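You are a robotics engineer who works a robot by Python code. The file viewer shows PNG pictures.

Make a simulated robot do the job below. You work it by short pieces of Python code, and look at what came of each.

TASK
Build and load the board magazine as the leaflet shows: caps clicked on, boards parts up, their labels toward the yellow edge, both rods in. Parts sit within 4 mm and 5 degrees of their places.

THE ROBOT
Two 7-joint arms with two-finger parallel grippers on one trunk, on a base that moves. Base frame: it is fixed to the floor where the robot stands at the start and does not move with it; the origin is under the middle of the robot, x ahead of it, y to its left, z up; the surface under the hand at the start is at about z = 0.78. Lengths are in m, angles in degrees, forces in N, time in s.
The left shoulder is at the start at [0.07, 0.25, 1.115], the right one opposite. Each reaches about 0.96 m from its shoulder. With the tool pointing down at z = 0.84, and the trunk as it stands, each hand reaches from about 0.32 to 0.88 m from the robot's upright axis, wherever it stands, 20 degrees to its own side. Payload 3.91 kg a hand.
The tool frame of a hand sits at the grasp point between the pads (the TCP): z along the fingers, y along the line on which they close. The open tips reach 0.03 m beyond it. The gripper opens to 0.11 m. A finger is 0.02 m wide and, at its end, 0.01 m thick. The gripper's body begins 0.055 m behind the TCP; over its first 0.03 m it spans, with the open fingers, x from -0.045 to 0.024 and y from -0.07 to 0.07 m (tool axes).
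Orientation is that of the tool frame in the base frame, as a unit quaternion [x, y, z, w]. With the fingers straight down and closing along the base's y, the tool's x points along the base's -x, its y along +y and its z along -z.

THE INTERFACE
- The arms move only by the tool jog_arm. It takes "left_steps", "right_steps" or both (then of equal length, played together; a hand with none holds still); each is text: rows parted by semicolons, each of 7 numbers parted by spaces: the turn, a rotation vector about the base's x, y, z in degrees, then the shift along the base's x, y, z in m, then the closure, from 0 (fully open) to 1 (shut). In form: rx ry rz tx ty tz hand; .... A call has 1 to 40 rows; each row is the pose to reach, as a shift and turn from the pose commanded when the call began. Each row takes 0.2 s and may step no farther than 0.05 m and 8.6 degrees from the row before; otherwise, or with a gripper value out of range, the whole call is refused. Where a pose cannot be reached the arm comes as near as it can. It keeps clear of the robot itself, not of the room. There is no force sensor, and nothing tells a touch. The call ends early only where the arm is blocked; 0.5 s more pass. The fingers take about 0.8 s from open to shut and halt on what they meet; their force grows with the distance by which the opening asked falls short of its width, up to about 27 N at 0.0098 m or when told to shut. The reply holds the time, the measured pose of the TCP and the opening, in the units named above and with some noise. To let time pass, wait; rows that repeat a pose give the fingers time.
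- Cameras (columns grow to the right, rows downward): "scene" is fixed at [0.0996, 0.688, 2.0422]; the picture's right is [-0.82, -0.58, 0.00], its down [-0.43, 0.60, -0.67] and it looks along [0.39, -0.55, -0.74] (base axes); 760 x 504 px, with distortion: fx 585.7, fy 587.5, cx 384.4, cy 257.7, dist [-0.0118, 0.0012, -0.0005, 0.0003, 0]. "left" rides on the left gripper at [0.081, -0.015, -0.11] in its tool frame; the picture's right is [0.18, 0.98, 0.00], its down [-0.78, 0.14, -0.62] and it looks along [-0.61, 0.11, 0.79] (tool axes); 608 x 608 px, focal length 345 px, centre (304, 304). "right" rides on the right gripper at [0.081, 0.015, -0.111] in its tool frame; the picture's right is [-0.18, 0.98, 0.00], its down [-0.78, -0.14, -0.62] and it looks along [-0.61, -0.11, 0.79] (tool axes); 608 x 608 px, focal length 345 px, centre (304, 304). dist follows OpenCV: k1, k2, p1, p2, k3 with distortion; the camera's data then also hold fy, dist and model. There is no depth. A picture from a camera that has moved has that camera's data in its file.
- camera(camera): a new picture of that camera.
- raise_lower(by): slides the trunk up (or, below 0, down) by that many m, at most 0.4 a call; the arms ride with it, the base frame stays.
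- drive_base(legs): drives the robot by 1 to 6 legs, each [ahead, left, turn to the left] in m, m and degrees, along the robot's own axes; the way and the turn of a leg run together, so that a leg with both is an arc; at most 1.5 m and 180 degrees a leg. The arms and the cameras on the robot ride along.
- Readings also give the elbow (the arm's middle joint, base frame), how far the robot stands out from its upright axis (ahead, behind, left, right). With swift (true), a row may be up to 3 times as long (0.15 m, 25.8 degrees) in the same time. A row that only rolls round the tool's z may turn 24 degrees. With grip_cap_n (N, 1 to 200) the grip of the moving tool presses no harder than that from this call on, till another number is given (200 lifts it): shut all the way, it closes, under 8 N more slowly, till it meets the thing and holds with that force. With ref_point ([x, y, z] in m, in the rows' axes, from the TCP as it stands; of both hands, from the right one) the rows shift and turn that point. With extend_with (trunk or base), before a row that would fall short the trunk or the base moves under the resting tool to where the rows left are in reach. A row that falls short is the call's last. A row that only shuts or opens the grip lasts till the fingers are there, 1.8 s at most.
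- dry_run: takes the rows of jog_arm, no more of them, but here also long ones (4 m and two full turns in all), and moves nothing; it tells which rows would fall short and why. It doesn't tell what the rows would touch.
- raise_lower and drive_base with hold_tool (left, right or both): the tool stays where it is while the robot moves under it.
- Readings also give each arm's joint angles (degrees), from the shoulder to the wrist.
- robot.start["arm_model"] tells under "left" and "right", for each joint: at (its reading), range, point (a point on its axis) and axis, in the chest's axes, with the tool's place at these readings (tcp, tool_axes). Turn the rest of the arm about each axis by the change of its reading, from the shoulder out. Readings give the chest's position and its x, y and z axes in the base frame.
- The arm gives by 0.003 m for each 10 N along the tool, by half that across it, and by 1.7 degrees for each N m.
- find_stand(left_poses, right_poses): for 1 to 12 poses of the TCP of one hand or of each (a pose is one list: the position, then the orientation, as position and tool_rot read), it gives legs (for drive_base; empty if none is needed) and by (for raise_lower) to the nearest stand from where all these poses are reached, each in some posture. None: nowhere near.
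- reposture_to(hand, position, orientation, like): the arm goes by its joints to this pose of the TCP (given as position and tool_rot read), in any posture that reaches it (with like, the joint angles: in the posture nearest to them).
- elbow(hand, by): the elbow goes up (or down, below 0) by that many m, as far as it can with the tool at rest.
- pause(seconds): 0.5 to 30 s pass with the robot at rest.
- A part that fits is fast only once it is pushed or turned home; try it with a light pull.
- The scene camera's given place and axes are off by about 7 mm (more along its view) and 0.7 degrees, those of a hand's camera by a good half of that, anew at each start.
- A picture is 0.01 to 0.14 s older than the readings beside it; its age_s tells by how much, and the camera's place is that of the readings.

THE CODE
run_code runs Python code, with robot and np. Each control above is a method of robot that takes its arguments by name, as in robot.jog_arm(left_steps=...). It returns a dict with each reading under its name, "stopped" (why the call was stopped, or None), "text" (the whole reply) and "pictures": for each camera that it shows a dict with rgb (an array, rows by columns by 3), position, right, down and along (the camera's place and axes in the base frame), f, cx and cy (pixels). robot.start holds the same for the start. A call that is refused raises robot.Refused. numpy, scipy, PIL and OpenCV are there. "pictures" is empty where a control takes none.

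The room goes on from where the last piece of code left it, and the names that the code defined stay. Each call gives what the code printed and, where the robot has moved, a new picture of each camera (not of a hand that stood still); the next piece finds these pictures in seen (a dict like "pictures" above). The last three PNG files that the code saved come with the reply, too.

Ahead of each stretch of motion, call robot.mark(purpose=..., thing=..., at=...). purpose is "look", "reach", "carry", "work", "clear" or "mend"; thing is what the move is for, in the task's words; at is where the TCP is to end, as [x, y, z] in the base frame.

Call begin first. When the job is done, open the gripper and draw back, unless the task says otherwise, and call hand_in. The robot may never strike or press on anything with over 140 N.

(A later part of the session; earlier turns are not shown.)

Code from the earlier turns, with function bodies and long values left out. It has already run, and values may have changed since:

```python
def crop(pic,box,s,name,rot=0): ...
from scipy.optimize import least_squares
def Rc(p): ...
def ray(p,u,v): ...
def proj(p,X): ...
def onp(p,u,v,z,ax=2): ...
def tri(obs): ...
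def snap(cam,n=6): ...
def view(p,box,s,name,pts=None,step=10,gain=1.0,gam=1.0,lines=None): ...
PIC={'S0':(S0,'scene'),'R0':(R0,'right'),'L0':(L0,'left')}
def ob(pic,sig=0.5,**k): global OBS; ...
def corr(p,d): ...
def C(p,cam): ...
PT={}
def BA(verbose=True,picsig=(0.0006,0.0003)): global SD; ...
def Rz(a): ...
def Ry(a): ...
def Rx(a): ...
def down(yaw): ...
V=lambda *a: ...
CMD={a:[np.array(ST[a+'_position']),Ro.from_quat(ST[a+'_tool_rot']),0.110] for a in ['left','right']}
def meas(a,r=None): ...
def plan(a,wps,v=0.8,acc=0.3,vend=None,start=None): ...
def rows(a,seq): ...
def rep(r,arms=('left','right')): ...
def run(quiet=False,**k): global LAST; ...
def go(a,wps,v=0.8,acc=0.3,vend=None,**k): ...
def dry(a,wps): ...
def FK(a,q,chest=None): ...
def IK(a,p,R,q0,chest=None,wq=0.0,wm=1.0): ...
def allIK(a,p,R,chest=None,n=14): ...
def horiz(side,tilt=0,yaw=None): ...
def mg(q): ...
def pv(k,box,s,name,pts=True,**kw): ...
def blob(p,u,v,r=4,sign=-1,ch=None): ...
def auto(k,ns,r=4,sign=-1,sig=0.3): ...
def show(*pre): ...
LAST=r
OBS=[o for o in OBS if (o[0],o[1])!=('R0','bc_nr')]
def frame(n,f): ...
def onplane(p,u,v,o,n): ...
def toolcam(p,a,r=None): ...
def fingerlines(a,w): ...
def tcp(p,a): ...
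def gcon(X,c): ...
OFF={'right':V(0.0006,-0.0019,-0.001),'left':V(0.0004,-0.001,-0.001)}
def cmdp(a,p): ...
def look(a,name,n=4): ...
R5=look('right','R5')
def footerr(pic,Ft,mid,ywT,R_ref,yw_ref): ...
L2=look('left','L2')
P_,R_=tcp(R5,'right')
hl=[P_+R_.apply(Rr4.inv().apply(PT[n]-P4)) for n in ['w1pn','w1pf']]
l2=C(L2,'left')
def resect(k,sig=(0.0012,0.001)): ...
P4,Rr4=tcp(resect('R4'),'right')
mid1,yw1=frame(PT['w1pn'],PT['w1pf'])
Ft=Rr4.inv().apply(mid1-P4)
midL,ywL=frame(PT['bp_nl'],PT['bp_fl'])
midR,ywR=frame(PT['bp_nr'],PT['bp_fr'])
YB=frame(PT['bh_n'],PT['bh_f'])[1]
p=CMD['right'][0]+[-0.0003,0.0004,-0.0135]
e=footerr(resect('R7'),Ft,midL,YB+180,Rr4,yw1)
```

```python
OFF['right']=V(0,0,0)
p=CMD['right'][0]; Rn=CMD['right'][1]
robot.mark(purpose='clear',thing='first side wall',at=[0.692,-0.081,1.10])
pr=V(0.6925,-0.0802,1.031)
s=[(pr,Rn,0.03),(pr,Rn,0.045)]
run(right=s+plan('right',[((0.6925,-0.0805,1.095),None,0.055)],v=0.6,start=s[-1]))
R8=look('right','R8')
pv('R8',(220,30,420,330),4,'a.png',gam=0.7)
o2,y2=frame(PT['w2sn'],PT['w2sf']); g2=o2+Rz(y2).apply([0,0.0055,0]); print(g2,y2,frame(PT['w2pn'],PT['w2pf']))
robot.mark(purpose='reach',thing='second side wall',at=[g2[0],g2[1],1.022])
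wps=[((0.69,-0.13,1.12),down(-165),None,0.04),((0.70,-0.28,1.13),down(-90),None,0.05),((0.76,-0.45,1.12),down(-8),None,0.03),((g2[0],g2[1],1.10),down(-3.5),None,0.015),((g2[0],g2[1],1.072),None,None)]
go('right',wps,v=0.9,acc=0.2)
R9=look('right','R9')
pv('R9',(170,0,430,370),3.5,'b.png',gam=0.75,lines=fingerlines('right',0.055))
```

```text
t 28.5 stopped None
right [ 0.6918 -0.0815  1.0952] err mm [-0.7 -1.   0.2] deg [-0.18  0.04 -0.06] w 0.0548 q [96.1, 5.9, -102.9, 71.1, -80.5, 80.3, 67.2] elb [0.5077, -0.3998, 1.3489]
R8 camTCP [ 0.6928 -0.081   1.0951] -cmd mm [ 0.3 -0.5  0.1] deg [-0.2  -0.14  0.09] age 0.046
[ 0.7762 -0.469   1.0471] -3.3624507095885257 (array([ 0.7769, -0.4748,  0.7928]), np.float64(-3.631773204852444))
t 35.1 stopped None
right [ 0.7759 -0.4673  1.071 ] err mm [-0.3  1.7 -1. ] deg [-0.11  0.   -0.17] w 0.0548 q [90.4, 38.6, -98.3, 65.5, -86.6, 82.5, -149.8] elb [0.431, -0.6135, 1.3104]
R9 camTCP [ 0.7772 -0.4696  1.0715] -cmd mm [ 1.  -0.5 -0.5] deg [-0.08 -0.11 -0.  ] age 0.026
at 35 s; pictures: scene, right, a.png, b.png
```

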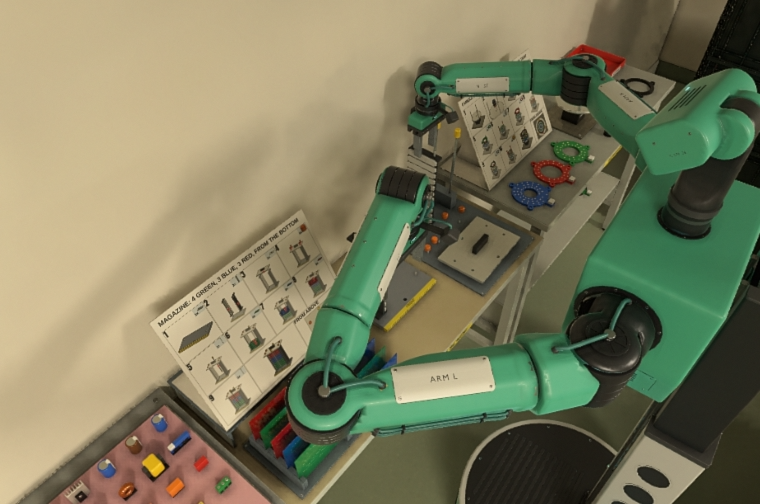

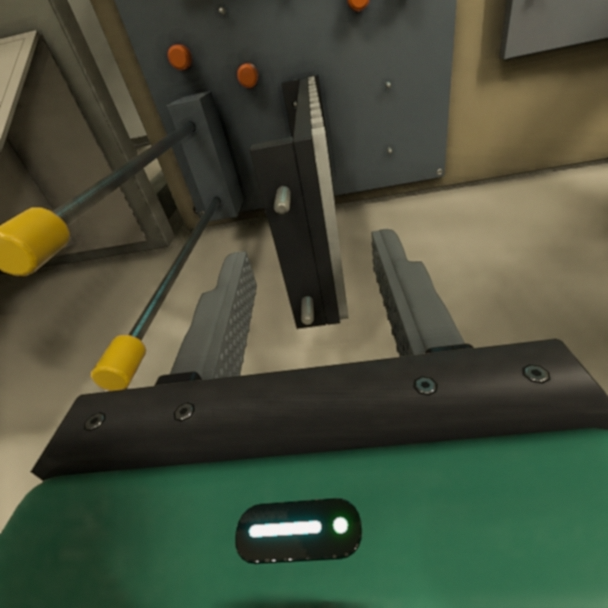

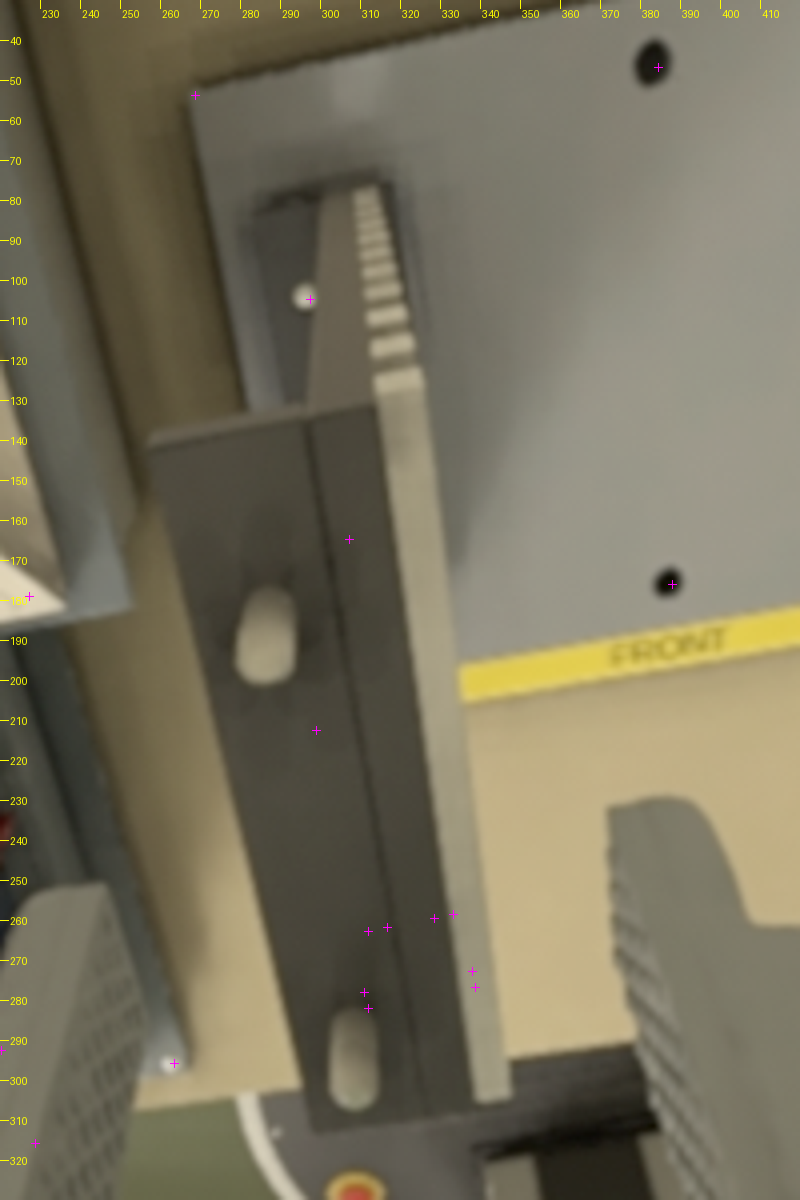

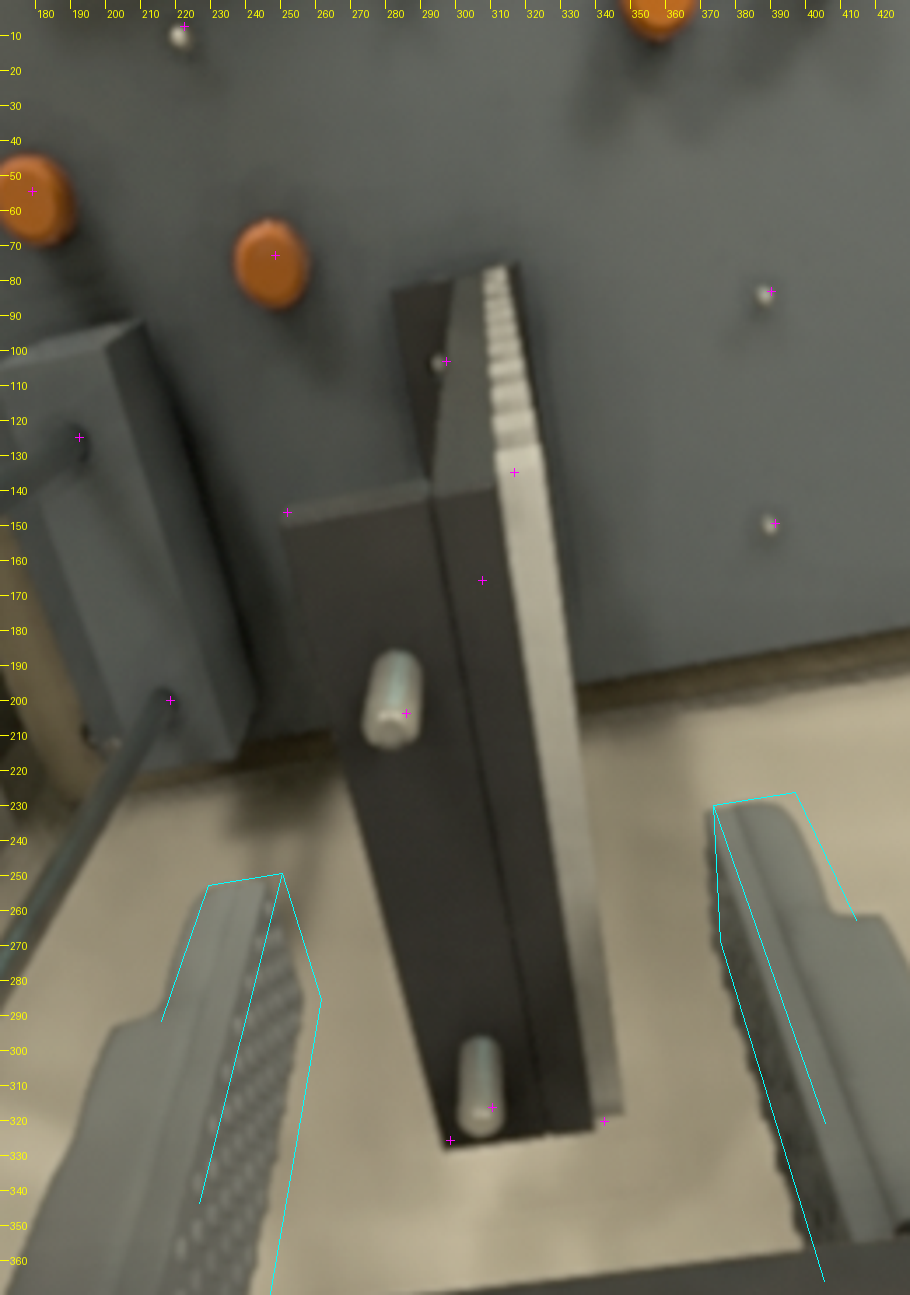

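```python
RDG={}
def note_reading(k,a='right'): RDG[k]=meas(a)
note_reading('R9')
auto('R9',['cp1','w1pn','w1pf','w2pn'],3,1)
ob('R9',w2sn=(281.5,208.5),w2sf=(307.3,319.3),w2tnr=(250.3,150.5),w2tnl=(311.7,139.3),w2tfr=(296.3,328.5),w2tfl=(339.5,323.2),cap2=(247,75.3),cap1=(177.5,56),bc_fr=(504,59.3))
p=CMD['right'][0].copy(); p[2]=1.022; p[1]-=0.0003
s=plan('right',[(p,None,0.048)],v=0.5,acc=0.2)
run(right=s+[(p,CMD['right'][1],0.0)])
R10=look('right','R10'); note_reading('R10')
auto('R10',['w1pn','w1pf','w2pn'],4,1)
pv('R10',(140,0,560,370),3,'a.png',gam=0.75,lines=fingerlines('right',LAST['right_grip_width']))
pv('R9',(0,170,200,400),5,'b.png')
for k,rd in dict(R2=(0.6801,-0.3782,1.1694),R3=(0.781,-0.378,1.0743),R4=(0.7809,-0.3791,1.022),R5=(0.6907,-0.0843,1.0545),R6=(0.6936,-0.0804,1.0423),R7=(0.6915,-0.0808,1.0317),R9=RDG['R9'][0],R10=RDG['R10'][0]).items():
    P_=tcp(resect(k,(0.0015,0.002)),'right')[0]; print('   ',k,'vs reading',((P_-rd)*1000).round(1),'vs camplace',((P_-tcp(PIC[k][0],'right')[0])*1000).round(1))
```

```text
R9 cp1 (np.float64(221.05), np.float64(10.1)) [-1.7  2.6]
R9 w1pn (np.float64(388.68), np.float64(84.16)) [-1.7  1. ]
R9 w1pf (np.float64(390.15), np.float64(150.18)) [-1.6  0.6]
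R9 w2pn (np.float64(295.75), np.float64(103.92)) [-1.9  0.7]
t 37.1 stopped None
right [ 0.775  -0.4687  1.0228] err mm [-1.2  0.6  0.8] deg [ 0.01  0.23 -0.17] w 0.0308 q [86.2, 37.9, -98.8, 63.9, -87.8, 78.7, -150.5] elb [0.4349, -0.6105, 1.2862]
R10 camTCP [ 0.7754 -0.4706  1.0208] -cmd mm [-0.8 -1.2 -1.2] deg [ 0.02  0.2  -0.08] age 0.018
R10 w1pn (np.float64(400.92), np.float64(93.05)) [-2.1 -0.8]
R10 w1pf (np.float64(401.23), np.float64(165.85)) [-2. -1.]
R10 w2pn (np.float64(295.32), np.float64(115.26)) [-2.8 -1. ]
resect R2 [ 0.02 -0.02  0.05] [ 0.6  0.  -0.5] rms 0.27
    R2 vs reading [ 0.4 -1.1 -0. ] vs camplace [-0.2  0.7  0.4]
resect R3 [-0.05  0.02 -0.02] [0.3 0.1 0.5] rms 0.22
    R3 vs reading [ 0.7  0.7 -1.3] vs camplace [ 0.5  0.2 -0.2]
resect R4 [ 0.01 -0.04  0.05] [-0.6 -0.5  0.3] rms 0.12
    R4 vs reading [ 0.  -0.1 -0.8] vs camplace [-0.4 -0.6 -0.5]
resect R5 [ 0.01  0.04 -0.06] [-0.4  0.2  0. ] rms 0.22
    R5 vs reading [ 0.5 -0.7  0.2] vs camplace [-0.1  0.3  0.1]
resect R6 [0.   0.01 0.02] [ 0.7 -0.1  0.3] rms 0.1
    R6 vs reading [-0.4 -1.8 -0.7] vs camplace [-0.3 -0.6 -0.3]
resect R7 [-0.    0.02 -0.  ] [-0.2 -0.2 -0.1] rms 0.12
    R7 vs reading [ 0.8 -0.6 -0.9] vs camplace [ 0.2  0.1 -0. ]
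resect R9 [-0.09 -0.06  0.03] [ 1.9 -1.7 -0.7] rms 0.6
    R9 vs reading [ 0.2 -0.2  0.1] vs camplace [-1.1  2.1 -0.4]
resect R10 [-0.01  0.02  0.01] [2.  0.3 0.8] rms 0.2
    R10 vs reading [ 1.6 -0.  -2.4] vs camplace [ 1.2  1.8 -0.5]
at 37 s; pictures: scene, right, a.png, b.png
```

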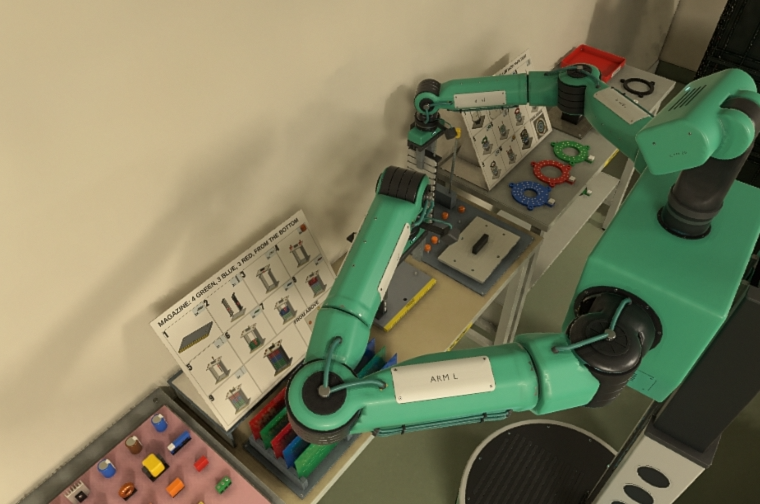

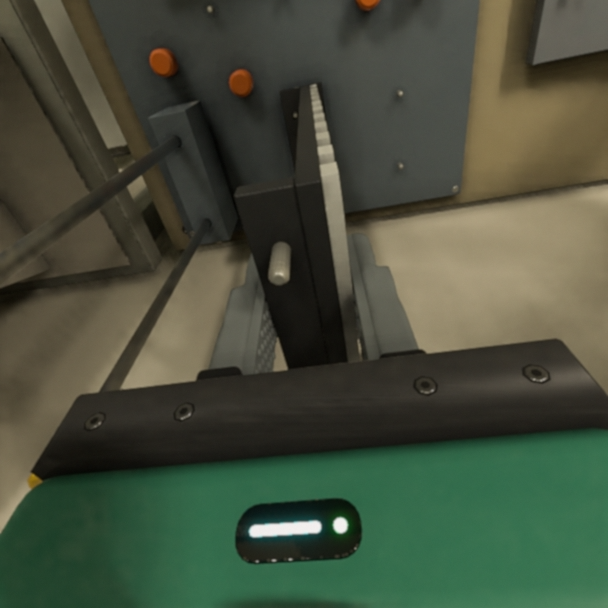

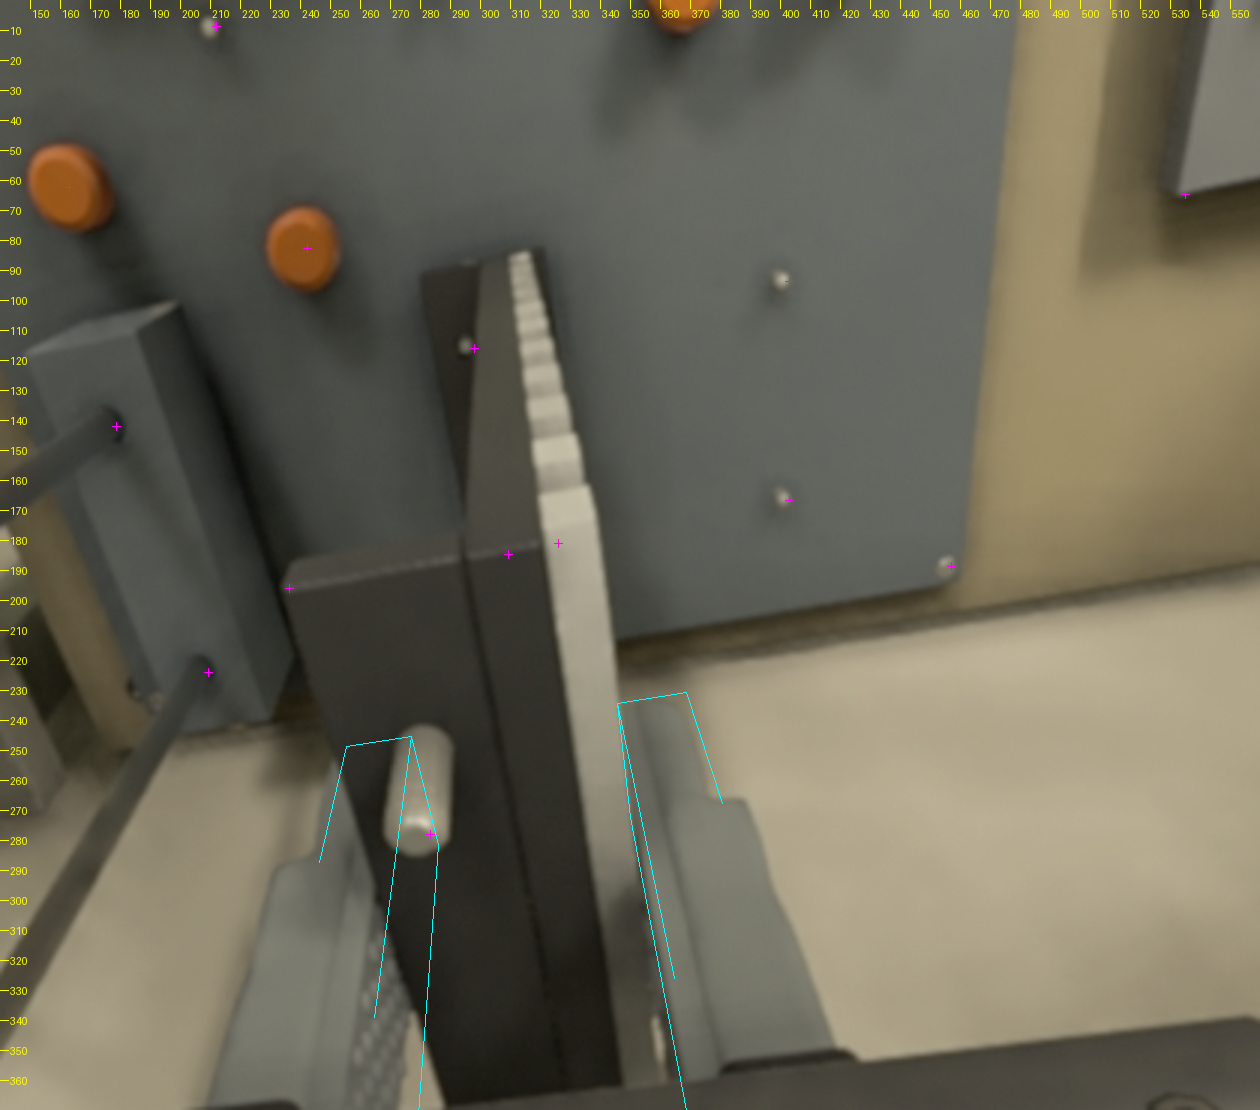

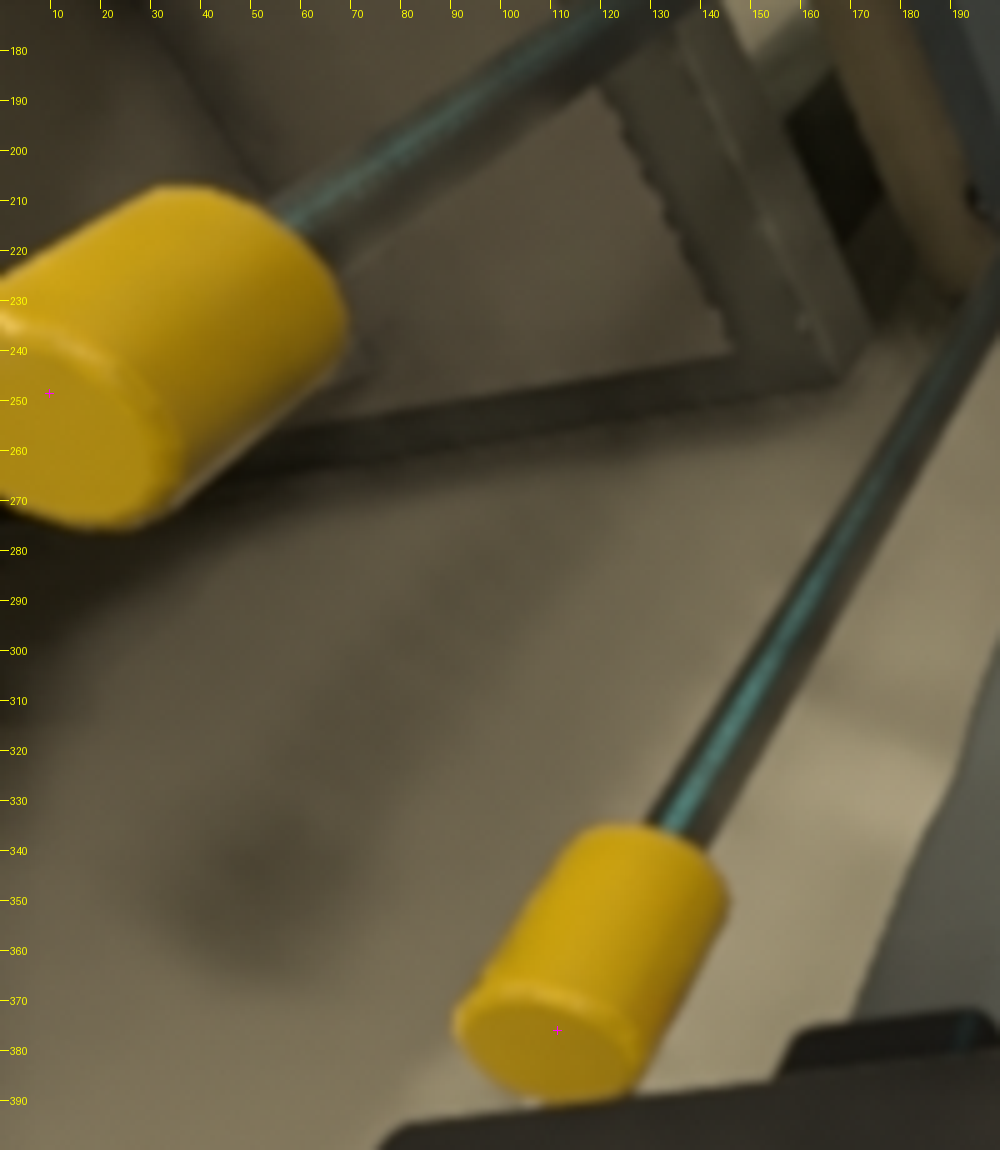

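```python
ob('R9',rod2=(109.3,378.5),rod1=(8,252),rod1b=(190.5,127),rod2b=(216.5,202.5))
ob('R10',cap2=(240.6,82.6),cap1=(161.6,61.7),bc_fr=(533,64.5),cp1=(209.6,8.8),ts_fl=(455.2,188.6))
ob('R8',w1Sf=(286.3,194),w1Sn=(308.3,302)); auto('R8',['bh_f'],7); auto('R8',['bh_n','bp_fl'],4,-1) if False else None
auto('R8',['bh_n'],6); auto('R8',['bp_fl'],4,1); auto('R7',['bp_fl'],4,1)
OBS=[o for o in OBS if o[1] not in('w1Sf','w1Sn')]
BA(False,picsig=(0.001,0.001)); show('bp','bh','w2p','rod','cap')
P10,Rr10=tcp(resect('R10'),'right')
mid2=PT['w2pn']+Rz(YB).apply([0.03,0,0]); Ft2=Rr10.inv().apply(mid2-P10); print(Ft2,Ft)
midR=frame(PT['bp_nr'],PT['bp_fr'])[0]; YB=frame(PT['bh_n'],PT['bh_f'])[1]
Rt=down(YB); Pt=midR-Rt.apply(Ft2); print(Pt)
robot.mark(purpose='carry',thing='second side wall',at=list(Pt))
p0=CMD['right'][0]
go('right',[(p0+[0,0,0.045],None,0.0,0.015),(Pt+[0,0,0.04],Rt,0.0,0.02),(Pt+[0,0,0.013],Rt,0.0)],v=0.7,acc=0.15,vend=0.08)
R11=look('right','R11'); auto('R11',['bh_f'],8); auto('R11',['bh_n'],8); auto('R11',['th_f'],7)
e=footerr(resect('R11'),Ft2,midR,YB,down(YB),YB)
pv('R11',(100,0,520,260),3.3,'a.png',gam=0.7)
pv('R11',(260,70,340,150),10,'b.png',gam=0.6)
L4=look('left','L4'); pv('L4',(40,160,130,260),10,'c.png',gam=0.7)
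```

```text
R8 bh_f (np.float64(383.1), np.float64(45.81)) [-1.4 -0.9]
R8 bh_n (np.float64(387.04), np.float64(175.74)) [-1.  -0.5]
R8 bp_fl (np.float64(296.39), np.float64(104.56)) [-1.3 -0.3]
R7 bp_fl (np.float64(295.8), np.float64(115.73)) [0.2 0.9]
scene [ 0.51  0.03 -0.43] [ 4.1  1.9 -3.2] sd [0.14 0.12 0.1 ] [3.5 3.9 3.3]
left [ 0.19 -0.58 -0.09] [-0.8  2.   2.3] sd [0.11 0.1  0.08] [1.  1.  1.4]
right [-0.04  0.11 -0.32] [-3.3 -1.8  2.2] sd [0.09 0.07 0.07] [0.6 0.9 1.2]
L0 rms 0.22 []
L1 rms 0.04 []
R0 rms 0.26 []
R1 rms 0.25 []
R10 rms 0.16 []
R2 rms 0.26 []
R3 rms 0.36 [('w2tnr', array([ 1.2, -0.7]))]
R4 rms 0.11 []
R5 rms 0.22 []
R6 rms 0.05 []
R7 rms 0.07 []
R8 rms 0.04 []
R9 rms 0.23 []
S0 rms 0.27 []
TL rms 0.26 []
TR rms 0.17 []
bh_f [ 0.7482 -0.1695  0.7942] [0.4 0.4 1.6]
bh_n [ 0.6254 -0.1623  0.7944] [0.4 0.4 1.6]
bp_fl [ 0.7211 -0.0778  0.802 ] [0.5 0.5 1.7]
bp_fr [ 0.7104 -0.2567  0.8017] [0.4 0.4 1.7]
bp_nl [ 0.6619 -0.0741  0.8019] [0.6 0.6 1.7]
bp_nr [ 0.6513 -0.2533  0.8018] [0.5 0.5 1.7]
cap1 [ 0.6845 -0.5664  0.7979] [0.6 0.8 1.8]
cap2 [ 0.7123 -0.5106  0.7979] [0.6 0.7 1.8]
cap3 [ 0.6822 -0.4021  0.7979] [0.5 0.6 1.8]
cap4 [ 0.6811 -0.3622  0.7979] [0.6 0.6 1.8]
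rod1 [ 0.7302 -0.5687  1.0708] [0.8 1.  1.6]
rod1b [ 0.7363 -0.5681  0.8328] [0.7 0.9 2. ]
rod2 [ 0.8002 -0.5732  1.0708] [1.  1.  1.7]
rod2b [ 0.808  -0.5725  0.8329] [0.9 0.9 2. ]
w2pf [ 0.8066 -0.477   0.7934] [1.5 1.3 1.8]
w2pn [ 0.7462 -0.4732  0.7934] [0.6 0.6 1.8]
resect R10 [-0.01  0.02  0.01] [ 1.2  0.5 -0.2] rms 0.16
[-0.0011 -0.0055  0.2279] [-0.0008 -0.0057  0.2285]
[ 0.68   -0.2494  1.0296]
t 40.3 stopped None
right [ 0.6801 -0.2509  1.0431] err mm [ 0.1 -1.5  0.5] deg [-0.11  0.23 -0.32] w 0.0308 q [89.8, 28.4, -100.3, 87.3, -89.7, 79.6, -117.6] elb [0.4713, -0.5486, 1.3022]
R11 camTCP [ 0.6807 -0.2522  1.0419] -cmd mm [ 0.6 -2.8 -0.7] deg [-0.08  0.14 -0.13] age 0.016
R11 bh_f (np.float64(399.51), np.float64(191.6)) [-0.4 -0.3]
R11 bh_n (np.float64(398.04), np.float64(47.41)) [-0.7  0.4]
R11 th_f (np.float64(83.15), np.float64(123.32)) [0.2 0. ]
resect R11 [-0.    0.01  0.01] [ 0.3  0.3 -0.7] rms 0.1
foot-target mm [-0.  -2.8 13.1] tilt [0.14 0.07] yaw -3.48 target -3.3453239163914907
L4 camTCP [0.4946 0.0682 1.2188] -cmd mm [ 0.1 -1.4 -0.9] deg [-0.19 -0.06 -0.08] age 0.037
at 40 s; pictures: scene, right, a.png, b.png, c.png
```

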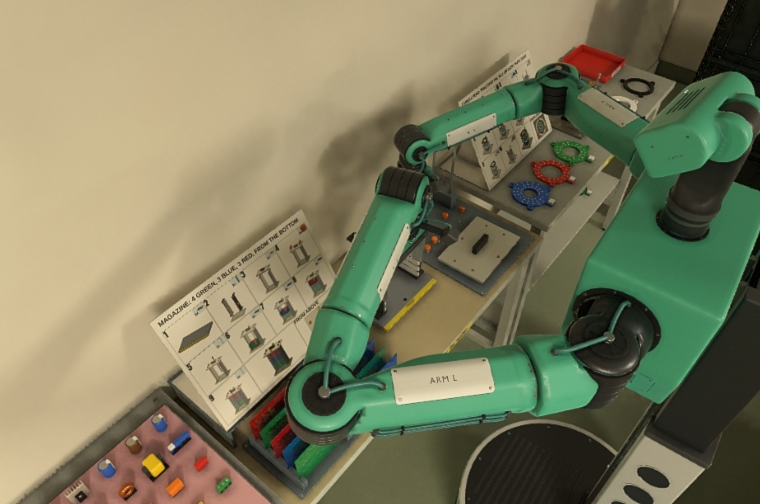

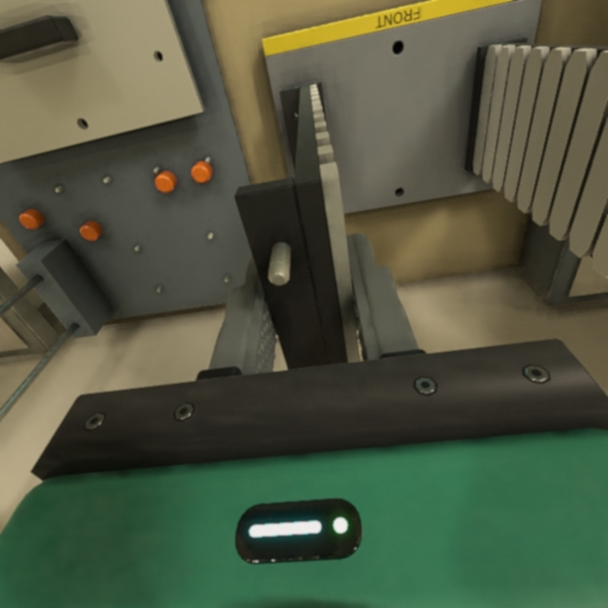

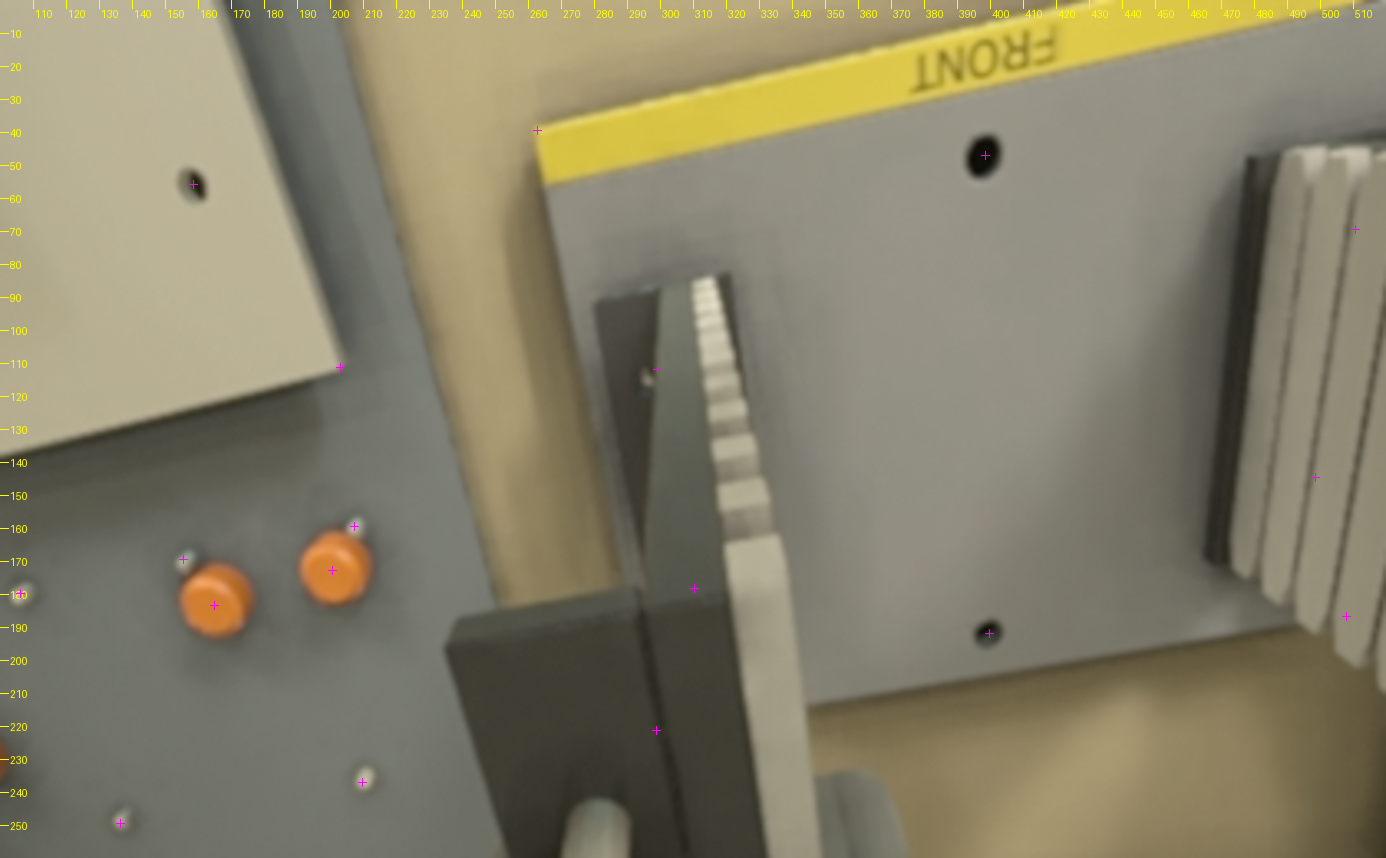

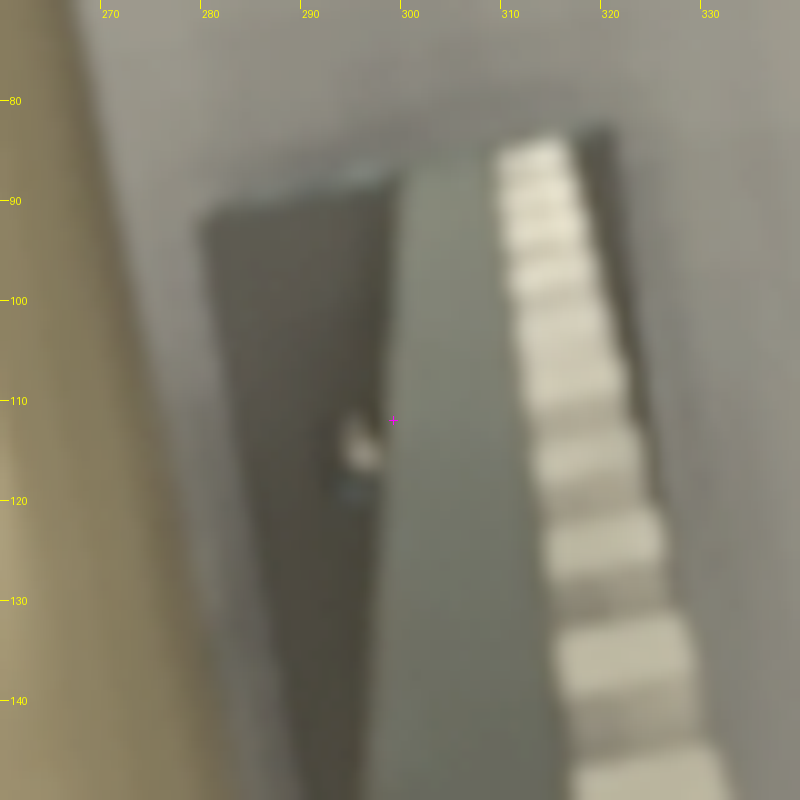

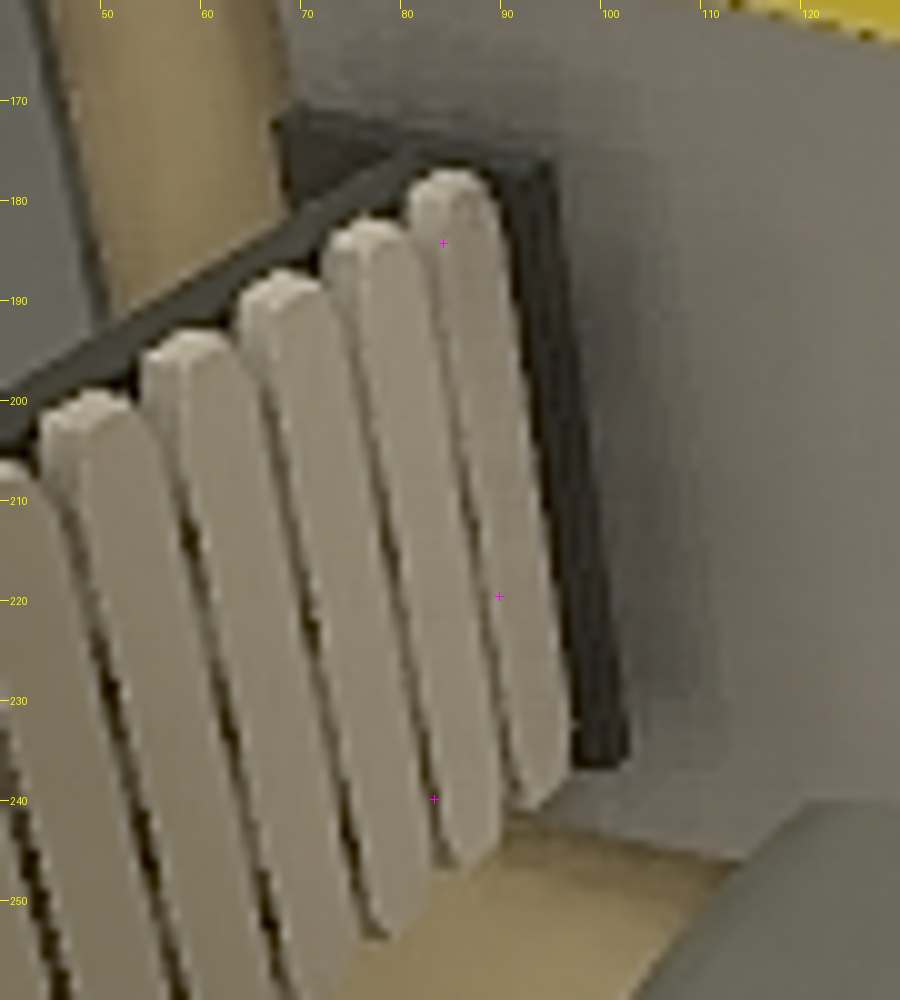

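```python
go('right',[(CMD['right'][0]+[0,0.003,-0.002],None,0.0)],v=0.1,acc=0.1)
R12=look('right','R12'); auto('R12',['bh_f','bh_n'],8); auto('R12',['th_f'],7)
e=footerr(resect('R12'),Ft2,midR,YB,down(YB),YB)
pv('R12',(260,70,340,150),8,'a.png',gam=0.6)
if np.hypot(e[0],e[1])<0.001:
    go('right',[(CMD['right'][0]+[-e[0]*.7,-e[1]*.7,-e[2]-0.0025],None,0.0)],v=0.1,acc=0.08)
    R13=look('right','R13'); auto('R13',['bh_f','bh_n'],8); auto('R13',['th_f'],7)
    e=footerr(resect('R13'),Ft2,midR,YB,down(YB),YB)
    pv('R13',(260,70,340,150),8,'b.png',gam=0.6)
```

```text
t 41.3 stopped None
right [ 0.6798 -0.2457  1.0416] err mm [-0.2  0.7  1. ] deg [ 0.01  0.23 -0.32] w 0.0308 q [89.7, 27.8, -100.3, 87.0, -89.8, 79.6, -117.3] elb [0.47, -0.5472, 1.3029]
R12 camTCP [ 0.6802 -0.2478  1.0405] -cmd mm [ 0.2 -1.4 -0.1] deg [-0.06  0.17 -0.17] age 0.02
R12 bh_f (np.float64(395.25), np.float64(192.96)) [-0.6 -0.9]
R12 bh_n (np.float64(392.85), np.float64(48.77)) [-0.7 -0.7]
R12 th_f (np.float64(77.86), np.float64(124.74)) [-0.3 -1. ]
resect R12 [-0.02  0.02 -0.01] [ 0.4  0.9 -0.4] rms 0.07
foot-target mm [ 0.1  1.8 11.7] tilt [0.15 0.06] yaw -3.49 target -3.3453239163914907
at 41 s; pictures: scene, right, a.png
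```

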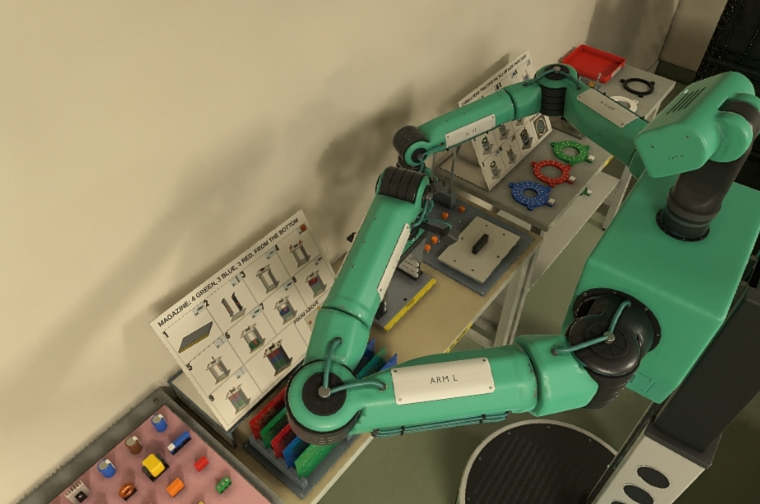

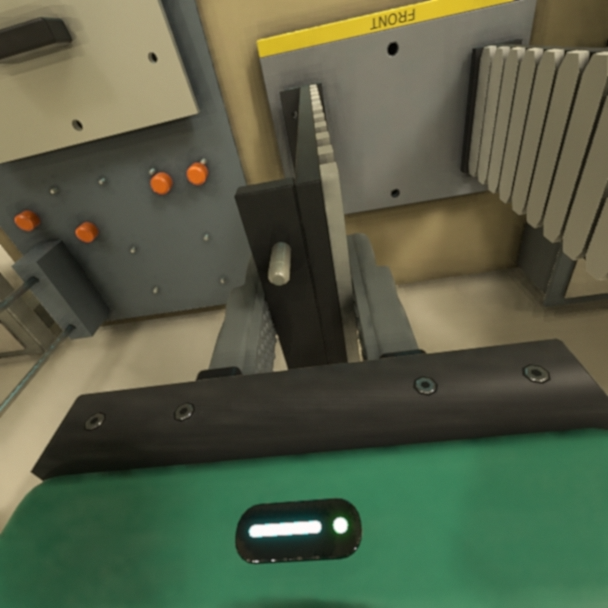

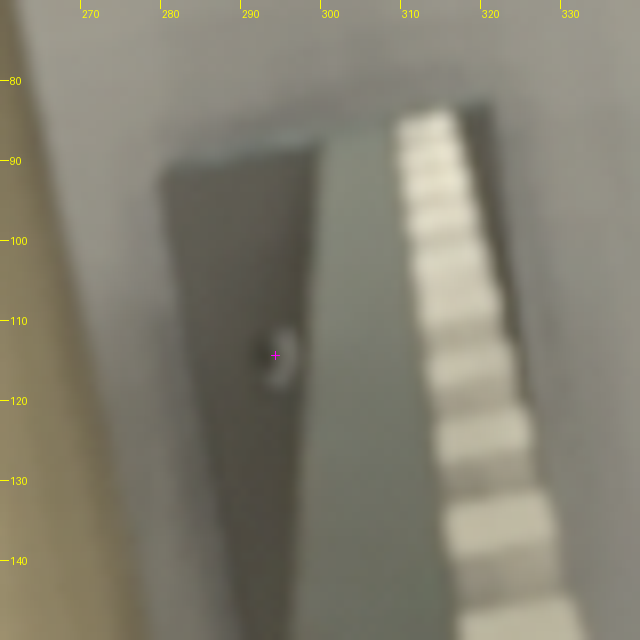

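```python
p0=CMD['right'][0]
go('right',[(p0+[0,-0.0014,-0.002],None,0.0,0.001),(p0+[0,-0.0014,-e[2]-0.002],None,0.0)],v=0.08,acc=0.08)
R13=look('right','R13'); auto('R13',['bh_f','bh_n'],8); auto('R13',['th_f'],7)
e=footerr(resect('R13'),Ft2,midR,YB,down(YB),YB)
pv('R13',(260,70,340,150),8,'b.png',gam=0.6)
```

```text
t 42.5 stopped None
right [ 0.6786 -0.2456  1.0402] err mm [-1.4  2.2 13.3] deg [ 0.12  0.11 -0.21] w 0.0308 q [89.2, 27.7, -100.2, 86.5, -90.0, 79.3, -117.8] elb [0.4725, -0.5463, 1.2986]
R13 camTCP [ 0.6794 -0.2475  1.039 ] -cmd mm [-0.6  0.3 12.1] deg [ 0.09  0.13 -0.02] age 0.026
R13 bh_f (np.float64(394.32), np.float64(194.25)) [-0.8 -1. ]
R13 bh_n (np.float64(391.95), np.float64(49.85)) [-1.  -1.2]
R13 th_f (np.float64(75.38), np.float64(125.55)) [-1. -1.]
resect R13 [-0.02  0.02  0.02] [ 0.7  0.8 -0. ] rms 0.04
foot-target mm [-0.2  2.9  9.9] tilt [ 0.1 -0.1] yaw -3.37 target -3.3453239163914907
at 43 s; pictures: scene, b.png
```

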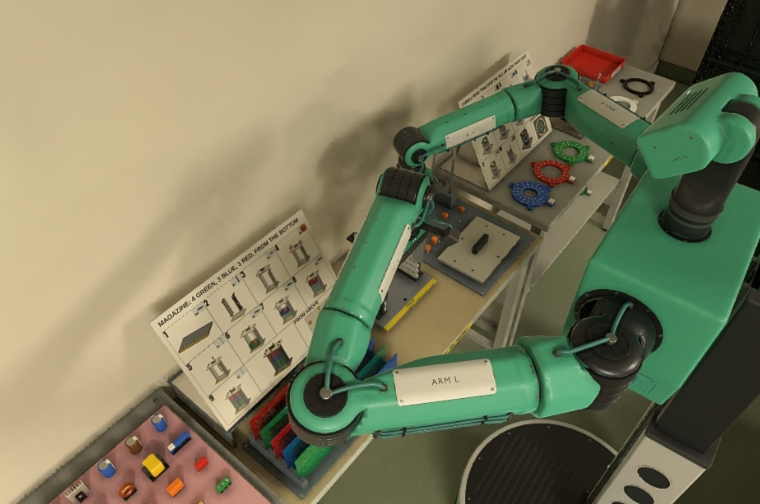

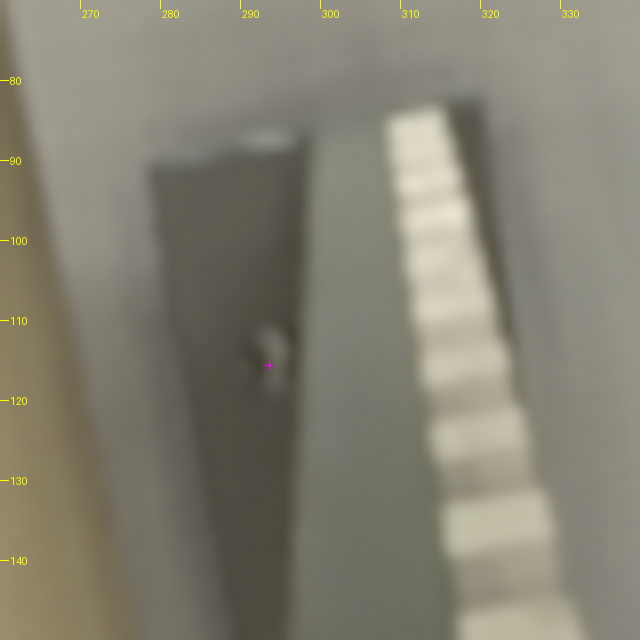

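```python
robot.mark(purpose='mend',thing='second side wall',at=[0.68,-0.249,1.0435])
p=V(0.6802,-0.2483,1.043)
go('right',[(p,None,0.0)],v=0.2,acc=0.1)
R14=look('right','R14'); auto('R14',['bh_f','bh_n'],8); auto('R14',['th_f'],7)
e=footerr(resect('R14'),Ft2,midR,YB,down(YB),YB)
a=np.hstack([p_['rgb'][75:135,270:330] for p_ in (R10,R12,R14)]); view(a,(0,0,180,60),8,'a.png',gam=0.6)
```

```text
t 43.9 stopped None
right [ 0.6801 -0.2461  1.0436] err mm [-0.1  2.2  0.6] deg [ 0.01  0.23 -0.32] w 0.0307 q [89.8, 27.9, -100.0, 87.2, -89.8, 79.9, -117.3] elb [0.4704, -0.5486, 1.3044]
R14 camTCP [ 0.6802 -0.2477  1.0445] -cmd mm [0.  0.6 1.5] deg [-0.07  0.16 -0.13] age 0.032
R14 bh_f (np.float64(395.36), np.float64(192.21)) [ 0.3 -0.3]
R14 bh_n (np.float64(392.87), np.float64(48.86)) [ 0.2 -0.5]
R14 th_f (np.float64(79.8), np.float64(124.3)) [-0.6 -0.4]
resect R14 [-0.01  0.01  0.  ] [-0.1 -0.1  0.7] rms 0.09
foot-target mm [-0.1  1.3 14.3] tilt [0.15 0.06] yaw -3.47 target -3.3453239163914907
at 44 s; pictures: scene, right, a.png
```

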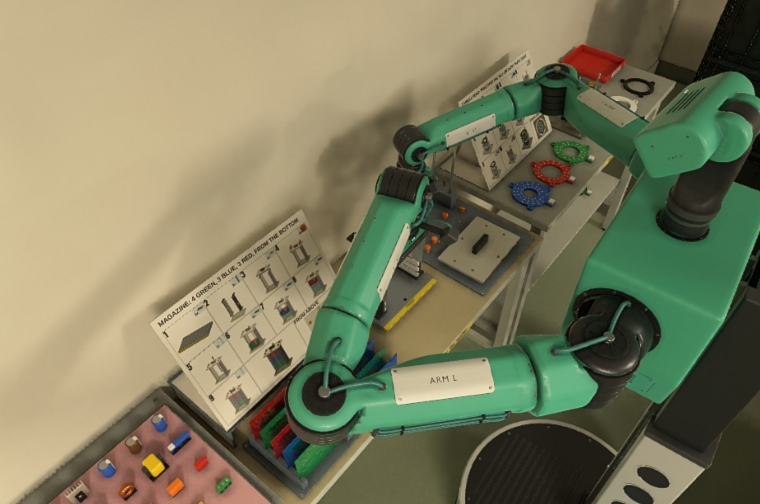

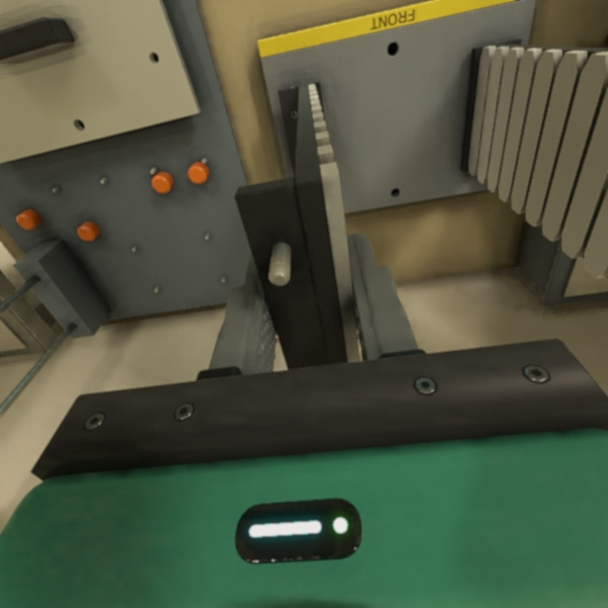

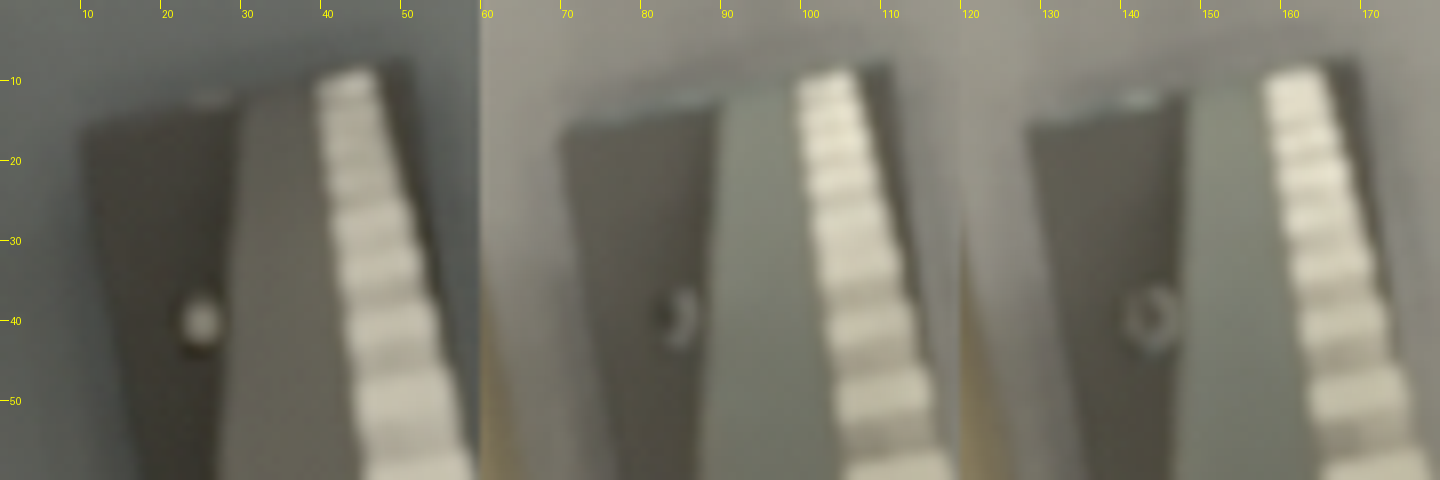

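```python
robot.mark(purpose='carry',thing='second side wall',at=[0.68,-0.247,1.029])
p0=CMD['right'][0]
go('right',[(p0+[0.0005,0.0006,-0.0085],None,0.0)],v=0.08,acc=0.08)
if meas('right')[0][2]-CMD['right'][0][2]<0.0025:
    go('right',[(CMD['right'][0]+[0,0,-0.0075],None,0.0)],v=0.08,acc=0.08)
R15=look('right','R15'); auto('R15',['bh_f','bh_n'],8); auto('R15',['th_f'],7)
e=footerr(resect('R15'),Ft2,midR,YB,down(YB),YB)
pv('R15',(260,70,340,150),8,'b.png',gam=0.6)
```

```text
t 45.0 stopped None
right [ 0.6801 -0.2482  1.0343] err mm [-0.6 -0.5 -0.2] deg [ 0.    0.11 -0.09] w 0.0307 q [89.1, 27.8, -100.3, 86.9, -90.4, 79.2, -117.4] elb [0.471, -0.5519, 1.3015]
t 46.0 stopped None
right [ 0.6815 -0.2465  1.0311] err mm [0.8 1.2 4.1] deg [ 0.01  0.23 -0.21] w 0.0307 q [88.6, 27.7, -100.4, 86.4, -90.7, 78.9, -117.5] elb [0.4692, -0.5494, 1.2913]
R15 camTCP [ 0.6794 -0.2493  1.0298] -cmd mm [-1.3 -1.6  2.8] deg [-0.15  0.05 -0.17] age 0.041
R15 bh_f (np.float64(398.64), np.float64(195.78)) [-1.4 -1.7]
R15 bh_n (np.float64(396.97), np.float64(47.76)) [-1.8 -1.9]
R15 th_f (np.float64(72.35), np.float64(126.26)) [-1.7 -1.9]
resect R15 [-0.03  0.03  0.02] [ 1.2  1.4 -0.1] rms 0.08
foot-target mm [0.7 0.5 1.1] tilt [0.01 0.12] yaw -3.51 target -3.3453239163914907
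at 46 s; pictures: scene, right, b.png
```

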